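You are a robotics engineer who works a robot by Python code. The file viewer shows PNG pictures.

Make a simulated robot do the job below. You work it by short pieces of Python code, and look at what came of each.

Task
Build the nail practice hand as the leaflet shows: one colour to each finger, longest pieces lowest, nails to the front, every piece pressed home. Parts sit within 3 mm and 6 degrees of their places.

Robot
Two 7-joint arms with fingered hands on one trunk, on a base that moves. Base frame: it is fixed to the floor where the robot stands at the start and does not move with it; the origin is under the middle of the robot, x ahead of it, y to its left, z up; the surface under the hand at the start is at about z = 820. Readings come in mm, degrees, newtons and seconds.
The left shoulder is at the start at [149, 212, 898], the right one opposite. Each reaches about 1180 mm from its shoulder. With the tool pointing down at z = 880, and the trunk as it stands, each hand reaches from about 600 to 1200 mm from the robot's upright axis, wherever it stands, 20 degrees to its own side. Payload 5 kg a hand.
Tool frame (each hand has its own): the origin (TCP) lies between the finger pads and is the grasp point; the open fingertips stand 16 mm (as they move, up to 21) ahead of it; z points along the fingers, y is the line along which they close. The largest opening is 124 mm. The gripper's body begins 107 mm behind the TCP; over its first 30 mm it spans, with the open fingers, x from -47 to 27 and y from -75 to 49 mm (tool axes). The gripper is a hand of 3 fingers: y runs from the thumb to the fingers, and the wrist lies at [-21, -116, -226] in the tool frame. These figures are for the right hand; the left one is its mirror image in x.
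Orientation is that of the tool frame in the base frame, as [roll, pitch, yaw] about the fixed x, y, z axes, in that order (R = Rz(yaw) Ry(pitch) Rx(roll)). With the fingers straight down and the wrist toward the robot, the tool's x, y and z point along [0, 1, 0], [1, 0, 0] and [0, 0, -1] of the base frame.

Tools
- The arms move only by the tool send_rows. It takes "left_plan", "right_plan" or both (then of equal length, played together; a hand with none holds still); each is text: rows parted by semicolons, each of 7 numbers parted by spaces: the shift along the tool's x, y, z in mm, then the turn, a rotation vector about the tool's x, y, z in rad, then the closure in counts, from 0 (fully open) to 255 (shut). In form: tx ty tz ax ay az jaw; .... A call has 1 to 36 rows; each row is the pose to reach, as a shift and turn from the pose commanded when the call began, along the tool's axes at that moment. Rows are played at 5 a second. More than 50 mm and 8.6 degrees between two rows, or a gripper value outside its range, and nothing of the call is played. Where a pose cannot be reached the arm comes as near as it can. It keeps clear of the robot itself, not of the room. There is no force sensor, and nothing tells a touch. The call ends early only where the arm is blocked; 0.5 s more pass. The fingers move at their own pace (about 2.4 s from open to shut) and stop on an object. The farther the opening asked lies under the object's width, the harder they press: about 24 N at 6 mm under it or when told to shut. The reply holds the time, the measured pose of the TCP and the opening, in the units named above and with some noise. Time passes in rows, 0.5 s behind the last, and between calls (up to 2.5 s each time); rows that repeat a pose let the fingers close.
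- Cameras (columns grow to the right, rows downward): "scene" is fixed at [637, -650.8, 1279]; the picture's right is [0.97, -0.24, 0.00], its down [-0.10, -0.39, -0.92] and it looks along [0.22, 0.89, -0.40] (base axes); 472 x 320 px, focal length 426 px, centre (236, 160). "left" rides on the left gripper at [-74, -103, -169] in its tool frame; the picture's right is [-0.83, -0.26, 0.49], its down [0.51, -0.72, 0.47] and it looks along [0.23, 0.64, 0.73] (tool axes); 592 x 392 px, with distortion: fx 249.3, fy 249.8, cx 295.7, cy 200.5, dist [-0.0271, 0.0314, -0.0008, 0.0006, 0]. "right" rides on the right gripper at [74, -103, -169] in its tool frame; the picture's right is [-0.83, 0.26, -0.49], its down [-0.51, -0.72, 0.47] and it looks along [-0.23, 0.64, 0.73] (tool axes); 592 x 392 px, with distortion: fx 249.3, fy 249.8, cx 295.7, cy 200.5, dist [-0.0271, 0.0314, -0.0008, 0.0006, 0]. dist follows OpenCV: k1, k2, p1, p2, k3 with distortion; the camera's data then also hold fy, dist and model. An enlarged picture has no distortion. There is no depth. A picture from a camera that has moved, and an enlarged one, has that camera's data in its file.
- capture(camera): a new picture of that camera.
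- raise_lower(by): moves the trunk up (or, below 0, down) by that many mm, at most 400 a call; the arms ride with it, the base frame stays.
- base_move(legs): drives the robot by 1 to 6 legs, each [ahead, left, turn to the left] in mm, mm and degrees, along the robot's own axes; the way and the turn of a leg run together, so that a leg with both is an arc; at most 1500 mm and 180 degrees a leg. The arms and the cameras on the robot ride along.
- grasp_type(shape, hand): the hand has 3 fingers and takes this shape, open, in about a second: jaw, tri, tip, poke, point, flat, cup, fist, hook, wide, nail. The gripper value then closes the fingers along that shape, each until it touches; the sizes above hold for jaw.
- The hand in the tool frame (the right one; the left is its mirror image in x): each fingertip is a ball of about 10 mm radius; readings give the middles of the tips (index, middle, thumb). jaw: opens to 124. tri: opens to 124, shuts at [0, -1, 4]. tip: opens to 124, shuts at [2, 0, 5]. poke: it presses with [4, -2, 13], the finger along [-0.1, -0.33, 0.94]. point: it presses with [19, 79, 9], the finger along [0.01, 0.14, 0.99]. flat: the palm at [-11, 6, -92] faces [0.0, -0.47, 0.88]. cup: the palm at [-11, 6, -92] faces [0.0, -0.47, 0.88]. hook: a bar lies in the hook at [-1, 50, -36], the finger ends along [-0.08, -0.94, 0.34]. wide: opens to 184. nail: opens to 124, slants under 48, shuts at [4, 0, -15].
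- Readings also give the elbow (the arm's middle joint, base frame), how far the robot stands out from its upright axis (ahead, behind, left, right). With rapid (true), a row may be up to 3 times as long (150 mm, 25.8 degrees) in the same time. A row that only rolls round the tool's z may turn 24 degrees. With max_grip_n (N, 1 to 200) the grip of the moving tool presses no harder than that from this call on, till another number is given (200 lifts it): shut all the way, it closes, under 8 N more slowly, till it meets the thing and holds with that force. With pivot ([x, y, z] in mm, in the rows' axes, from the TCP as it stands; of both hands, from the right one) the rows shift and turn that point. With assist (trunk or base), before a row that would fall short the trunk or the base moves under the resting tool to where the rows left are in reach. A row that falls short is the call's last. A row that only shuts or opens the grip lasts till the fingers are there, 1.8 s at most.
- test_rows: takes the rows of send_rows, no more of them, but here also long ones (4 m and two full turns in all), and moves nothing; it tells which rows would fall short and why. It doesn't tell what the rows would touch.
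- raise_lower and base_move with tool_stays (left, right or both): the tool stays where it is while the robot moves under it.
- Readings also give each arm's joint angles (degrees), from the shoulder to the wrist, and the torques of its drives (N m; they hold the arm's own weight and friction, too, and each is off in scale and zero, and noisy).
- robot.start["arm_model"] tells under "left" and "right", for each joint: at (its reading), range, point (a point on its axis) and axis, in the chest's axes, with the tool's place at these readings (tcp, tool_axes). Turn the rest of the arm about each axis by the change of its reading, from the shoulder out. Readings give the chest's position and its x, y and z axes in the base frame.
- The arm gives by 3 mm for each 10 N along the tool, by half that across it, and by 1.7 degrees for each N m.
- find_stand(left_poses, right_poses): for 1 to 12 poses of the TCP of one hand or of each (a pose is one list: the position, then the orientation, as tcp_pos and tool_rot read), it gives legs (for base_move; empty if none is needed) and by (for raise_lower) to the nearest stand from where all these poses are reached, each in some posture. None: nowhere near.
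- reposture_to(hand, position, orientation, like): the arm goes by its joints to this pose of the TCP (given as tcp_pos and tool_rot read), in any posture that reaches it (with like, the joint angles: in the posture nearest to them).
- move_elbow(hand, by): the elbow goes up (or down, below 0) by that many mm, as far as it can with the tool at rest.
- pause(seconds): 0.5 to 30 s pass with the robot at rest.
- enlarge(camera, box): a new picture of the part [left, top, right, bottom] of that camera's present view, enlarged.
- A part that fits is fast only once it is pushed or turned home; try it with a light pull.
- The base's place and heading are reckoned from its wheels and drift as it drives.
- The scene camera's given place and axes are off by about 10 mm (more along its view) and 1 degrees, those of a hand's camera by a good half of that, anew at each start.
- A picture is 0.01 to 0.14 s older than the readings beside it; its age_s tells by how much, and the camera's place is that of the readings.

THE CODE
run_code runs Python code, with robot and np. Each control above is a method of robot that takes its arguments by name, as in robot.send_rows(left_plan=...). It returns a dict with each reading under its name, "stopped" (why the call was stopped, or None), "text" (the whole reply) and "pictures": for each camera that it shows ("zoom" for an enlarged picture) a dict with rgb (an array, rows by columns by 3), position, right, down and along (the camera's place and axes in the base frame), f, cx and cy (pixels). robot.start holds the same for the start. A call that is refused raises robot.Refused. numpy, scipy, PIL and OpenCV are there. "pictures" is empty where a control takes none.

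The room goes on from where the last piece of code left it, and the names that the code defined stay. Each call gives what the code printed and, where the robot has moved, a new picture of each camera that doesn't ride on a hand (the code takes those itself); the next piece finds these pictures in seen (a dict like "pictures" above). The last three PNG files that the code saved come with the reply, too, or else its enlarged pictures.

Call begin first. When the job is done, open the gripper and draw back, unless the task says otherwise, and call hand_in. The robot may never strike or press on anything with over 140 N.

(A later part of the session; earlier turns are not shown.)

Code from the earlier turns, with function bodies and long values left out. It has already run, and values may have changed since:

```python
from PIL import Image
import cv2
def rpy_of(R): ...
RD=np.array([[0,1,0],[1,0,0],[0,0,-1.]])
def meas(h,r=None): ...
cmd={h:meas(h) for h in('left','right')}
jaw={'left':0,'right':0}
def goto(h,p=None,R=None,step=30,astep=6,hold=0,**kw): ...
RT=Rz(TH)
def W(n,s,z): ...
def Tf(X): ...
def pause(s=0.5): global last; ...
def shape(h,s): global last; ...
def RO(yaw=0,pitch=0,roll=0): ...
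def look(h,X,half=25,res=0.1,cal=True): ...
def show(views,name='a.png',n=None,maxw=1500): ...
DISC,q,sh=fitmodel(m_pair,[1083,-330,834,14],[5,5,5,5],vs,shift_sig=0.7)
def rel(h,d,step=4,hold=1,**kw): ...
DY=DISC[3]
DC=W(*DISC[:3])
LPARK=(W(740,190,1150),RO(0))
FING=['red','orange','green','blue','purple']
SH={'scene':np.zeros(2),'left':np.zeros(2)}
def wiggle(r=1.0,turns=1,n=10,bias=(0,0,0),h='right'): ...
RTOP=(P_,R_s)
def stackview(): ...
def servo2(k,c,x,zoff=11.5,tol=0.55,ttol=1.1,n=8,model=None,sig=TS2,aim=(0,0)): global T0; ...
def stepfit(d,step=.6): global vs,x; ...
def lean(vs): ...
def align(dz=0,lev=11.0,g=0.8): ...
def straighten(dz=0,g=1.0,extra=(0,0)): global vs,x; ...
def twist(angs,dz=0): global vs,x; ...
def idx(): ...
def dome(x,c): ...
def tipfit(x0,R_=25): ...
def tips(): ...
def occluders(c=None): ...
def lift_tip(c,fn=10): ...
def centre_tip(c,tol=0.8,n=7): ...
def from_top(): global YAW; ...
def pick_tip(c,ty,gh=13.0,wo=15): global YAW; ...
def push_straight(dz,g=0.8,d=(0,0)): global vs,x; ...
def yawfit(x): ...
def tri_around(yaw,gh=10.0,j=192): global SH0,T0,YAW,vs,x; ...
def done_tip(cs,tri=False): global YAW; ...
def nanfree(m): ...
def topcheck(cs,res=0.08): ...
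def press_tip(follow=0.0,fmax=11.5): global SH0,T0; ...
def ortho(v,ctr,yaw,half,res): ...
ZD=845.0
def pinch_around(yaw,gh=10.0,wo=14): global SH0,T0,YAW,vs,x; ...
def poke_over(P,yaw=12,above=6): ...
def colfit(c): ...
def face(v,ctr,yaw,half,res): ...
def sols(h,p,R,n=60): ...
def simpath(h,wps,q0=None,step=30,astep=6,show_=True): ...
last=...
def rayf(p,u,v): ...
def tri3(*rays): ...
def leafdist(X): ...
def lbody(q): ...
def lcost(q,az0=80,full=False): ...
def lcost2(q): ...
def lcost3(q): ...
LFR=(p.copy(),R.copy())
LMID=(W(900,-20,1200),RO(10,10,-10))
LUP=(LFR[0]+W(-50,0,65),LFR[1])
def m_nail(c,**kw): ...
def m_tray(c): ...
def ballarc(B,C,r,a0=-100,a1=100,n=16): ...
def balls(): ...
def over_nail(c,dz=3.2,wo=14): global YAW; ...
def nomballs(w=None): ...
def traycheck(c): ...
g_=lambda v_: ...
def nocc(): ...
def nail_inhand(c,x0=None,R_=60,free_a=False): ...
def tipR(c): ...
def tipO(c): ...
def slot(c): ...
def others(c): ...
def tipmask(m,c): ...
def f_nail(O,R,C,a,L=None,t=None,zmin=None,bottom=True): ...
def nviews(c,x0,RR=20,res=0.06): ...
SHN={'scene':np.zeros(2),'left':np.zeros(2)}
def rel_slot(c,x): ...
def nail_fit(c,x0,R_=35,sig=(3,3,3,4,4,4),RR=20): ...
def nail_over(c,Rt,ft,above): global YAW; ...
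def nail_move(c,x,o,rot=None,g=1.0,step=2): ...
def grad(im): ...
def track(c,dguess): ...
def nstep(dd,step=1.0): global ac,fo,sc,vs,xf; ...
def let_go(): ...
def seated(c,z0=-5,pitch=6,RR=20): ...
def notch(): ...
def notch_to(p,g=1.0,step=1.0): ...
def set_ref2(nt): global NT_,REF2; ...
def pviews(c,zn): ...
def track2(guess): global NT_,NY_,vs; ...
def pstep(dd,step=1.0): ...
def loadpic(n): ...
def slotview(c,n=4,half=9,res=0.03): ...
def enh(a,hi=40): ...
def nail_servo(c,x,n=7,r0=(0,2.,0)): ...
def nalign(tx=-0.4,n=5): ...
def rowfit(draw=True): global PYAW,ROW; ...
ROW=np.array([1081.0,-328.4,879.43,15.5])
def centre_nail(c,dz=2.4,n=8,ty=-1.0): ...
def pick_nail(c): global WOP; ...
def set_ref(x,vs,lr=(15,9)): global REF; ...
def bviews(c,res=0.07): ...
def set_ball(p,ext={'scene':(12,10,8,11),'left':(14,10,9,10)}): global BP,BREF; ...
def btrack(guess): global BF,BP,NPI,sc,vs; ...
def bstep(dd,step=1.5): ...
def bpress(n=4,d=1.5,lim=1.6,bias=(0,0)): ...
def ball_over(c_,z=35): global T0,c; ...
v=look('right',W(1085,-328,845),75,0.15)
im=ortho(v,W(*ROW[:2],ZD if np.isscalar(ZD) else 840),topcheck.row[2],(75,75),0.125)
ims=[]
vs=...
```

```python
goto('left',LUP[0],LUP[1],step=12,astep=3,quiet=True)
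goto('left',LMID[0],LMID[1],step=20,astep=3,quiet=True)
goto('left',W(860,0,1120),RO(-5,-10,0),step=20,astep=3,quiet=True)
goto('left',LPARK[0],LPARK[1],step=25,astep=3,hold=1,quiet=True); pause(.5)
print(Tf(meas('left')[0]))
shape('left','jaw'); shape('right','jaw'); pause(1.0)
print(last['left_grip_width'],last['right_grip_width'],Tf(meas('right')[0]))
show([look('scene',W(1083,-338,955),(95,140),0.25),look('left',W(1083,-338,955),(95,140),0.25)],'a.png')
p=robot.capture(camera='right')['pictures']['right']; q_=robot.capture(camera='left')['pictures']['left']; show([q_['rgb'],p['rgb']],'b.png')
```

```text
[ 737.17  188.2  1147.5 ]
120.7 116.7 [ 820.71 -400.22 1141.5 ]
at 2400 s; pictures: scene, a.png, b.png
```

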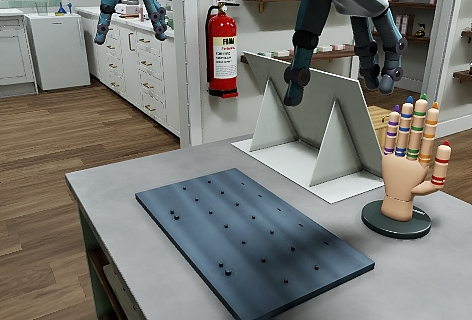

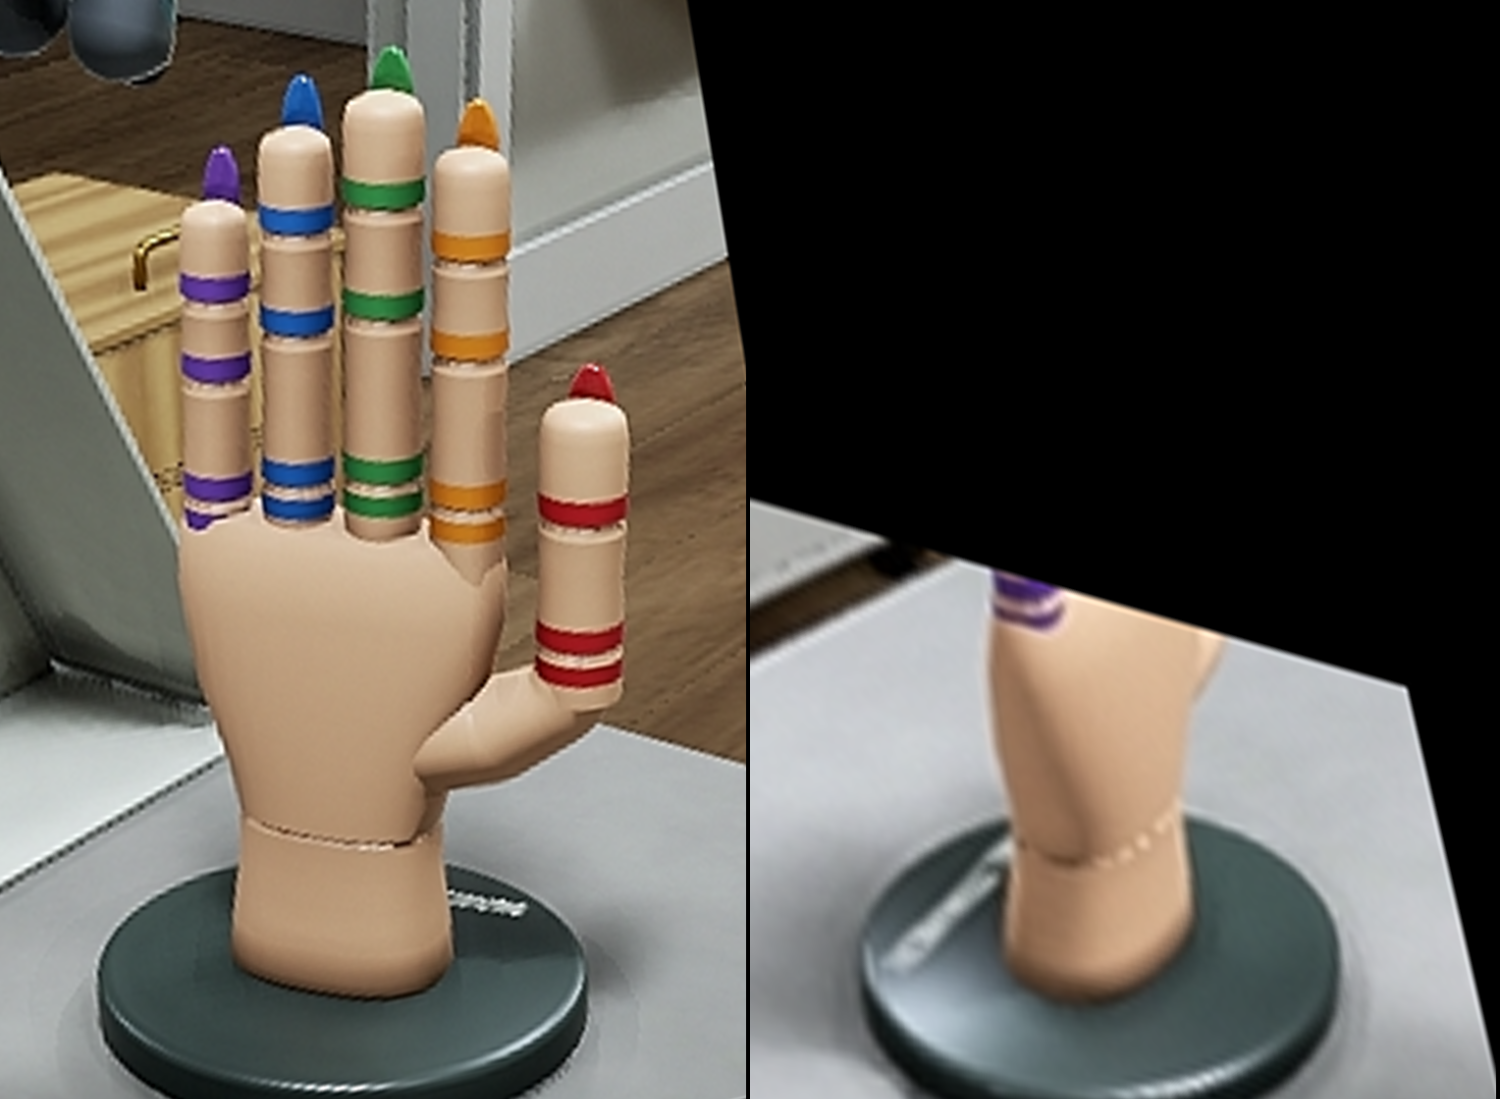

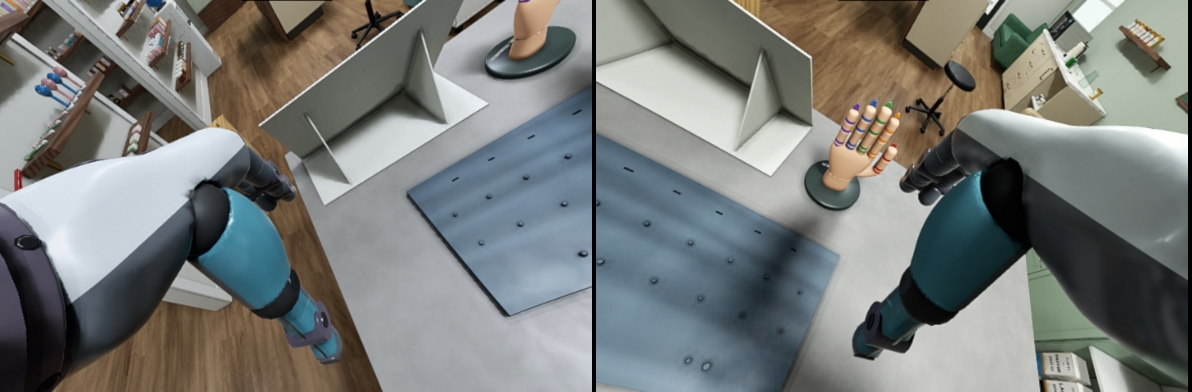

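```python
va_=look('scene',W(1083,-338,960),(80,135),0.25)
pause(8.0)
vb_=look('scene',W(1083,-338,960),(80,135),0.25)
print(cv2.phaseCorrelate(cv2.cvtColor(va_['rgb'],cv2.COLOR_RGB2GRAY).astype('f4')[60:600,120:600],cv2.cvtColor(vb_['rgb'],cv2.COLOR_RGB2GRAY).astype('f4')[60:600,120:600]))
for c_ in FING: print(c_,colfit(c_))
show([va_,vb_],'a.png')
```

```text
((-0.002035002801505925, 0.001163470598328331), 1.0192189805890306)
red [-0.1  -0.06 -0.08]
orange [ 0.05  0.04  0.07 -0.09]
green [ 0.02  0.08 -0.   -0.12]
blue [-0.    0.04  0.05 -0.16]
purple [-0.01  0.02 -0.06 -0.25]
at 2413 s; pictures: scene, a.png
```

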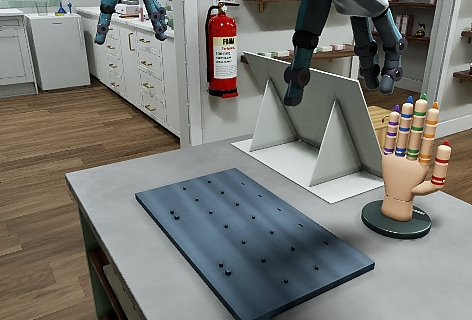

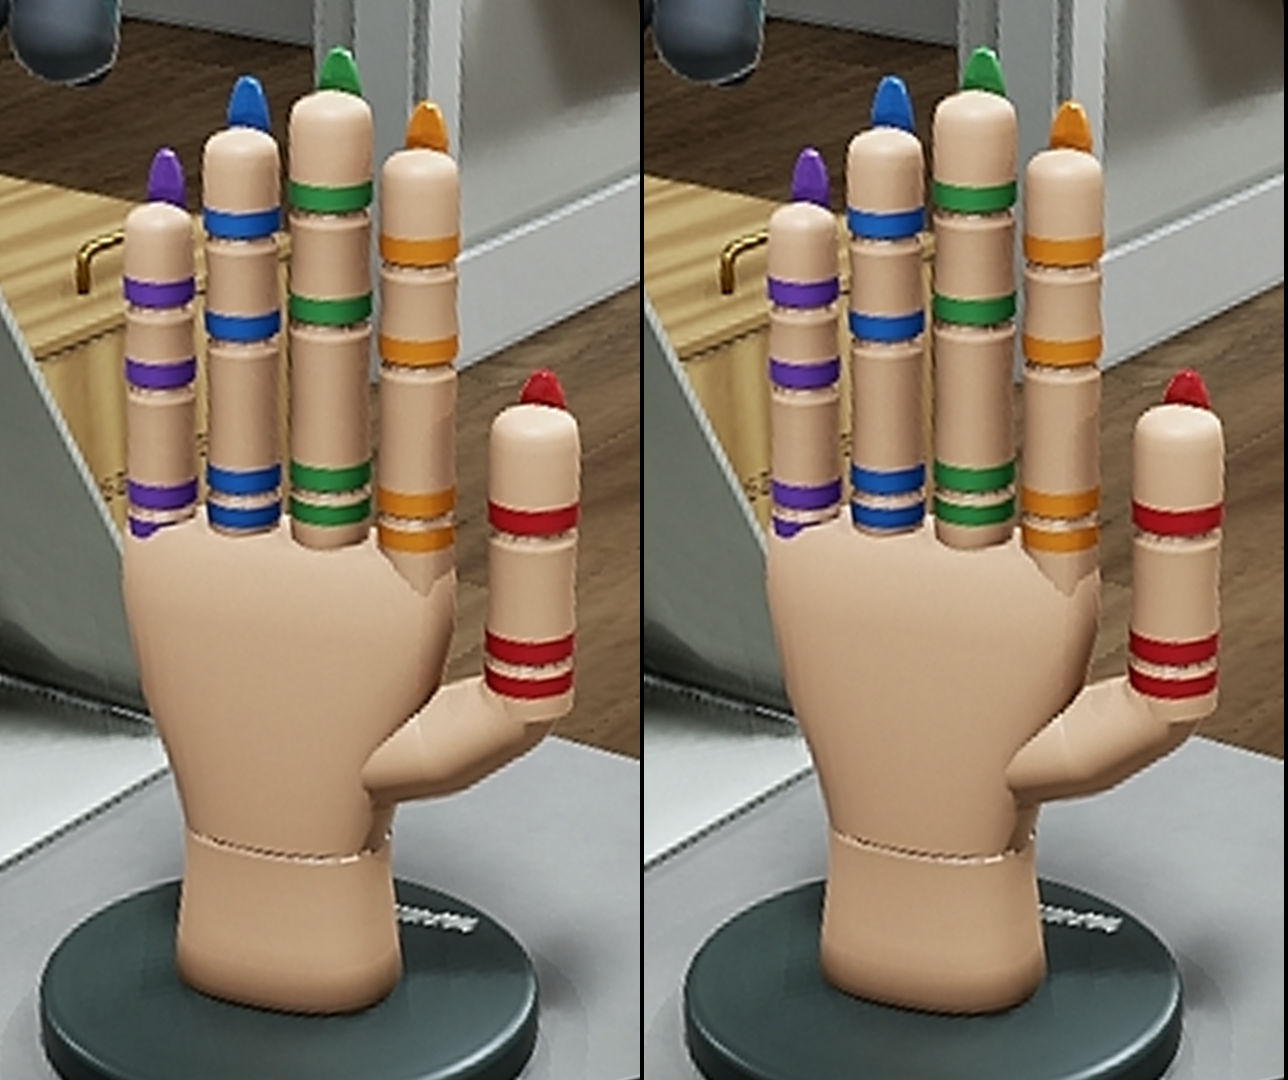

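Request:
hand_in()

```text
Handed in.
```

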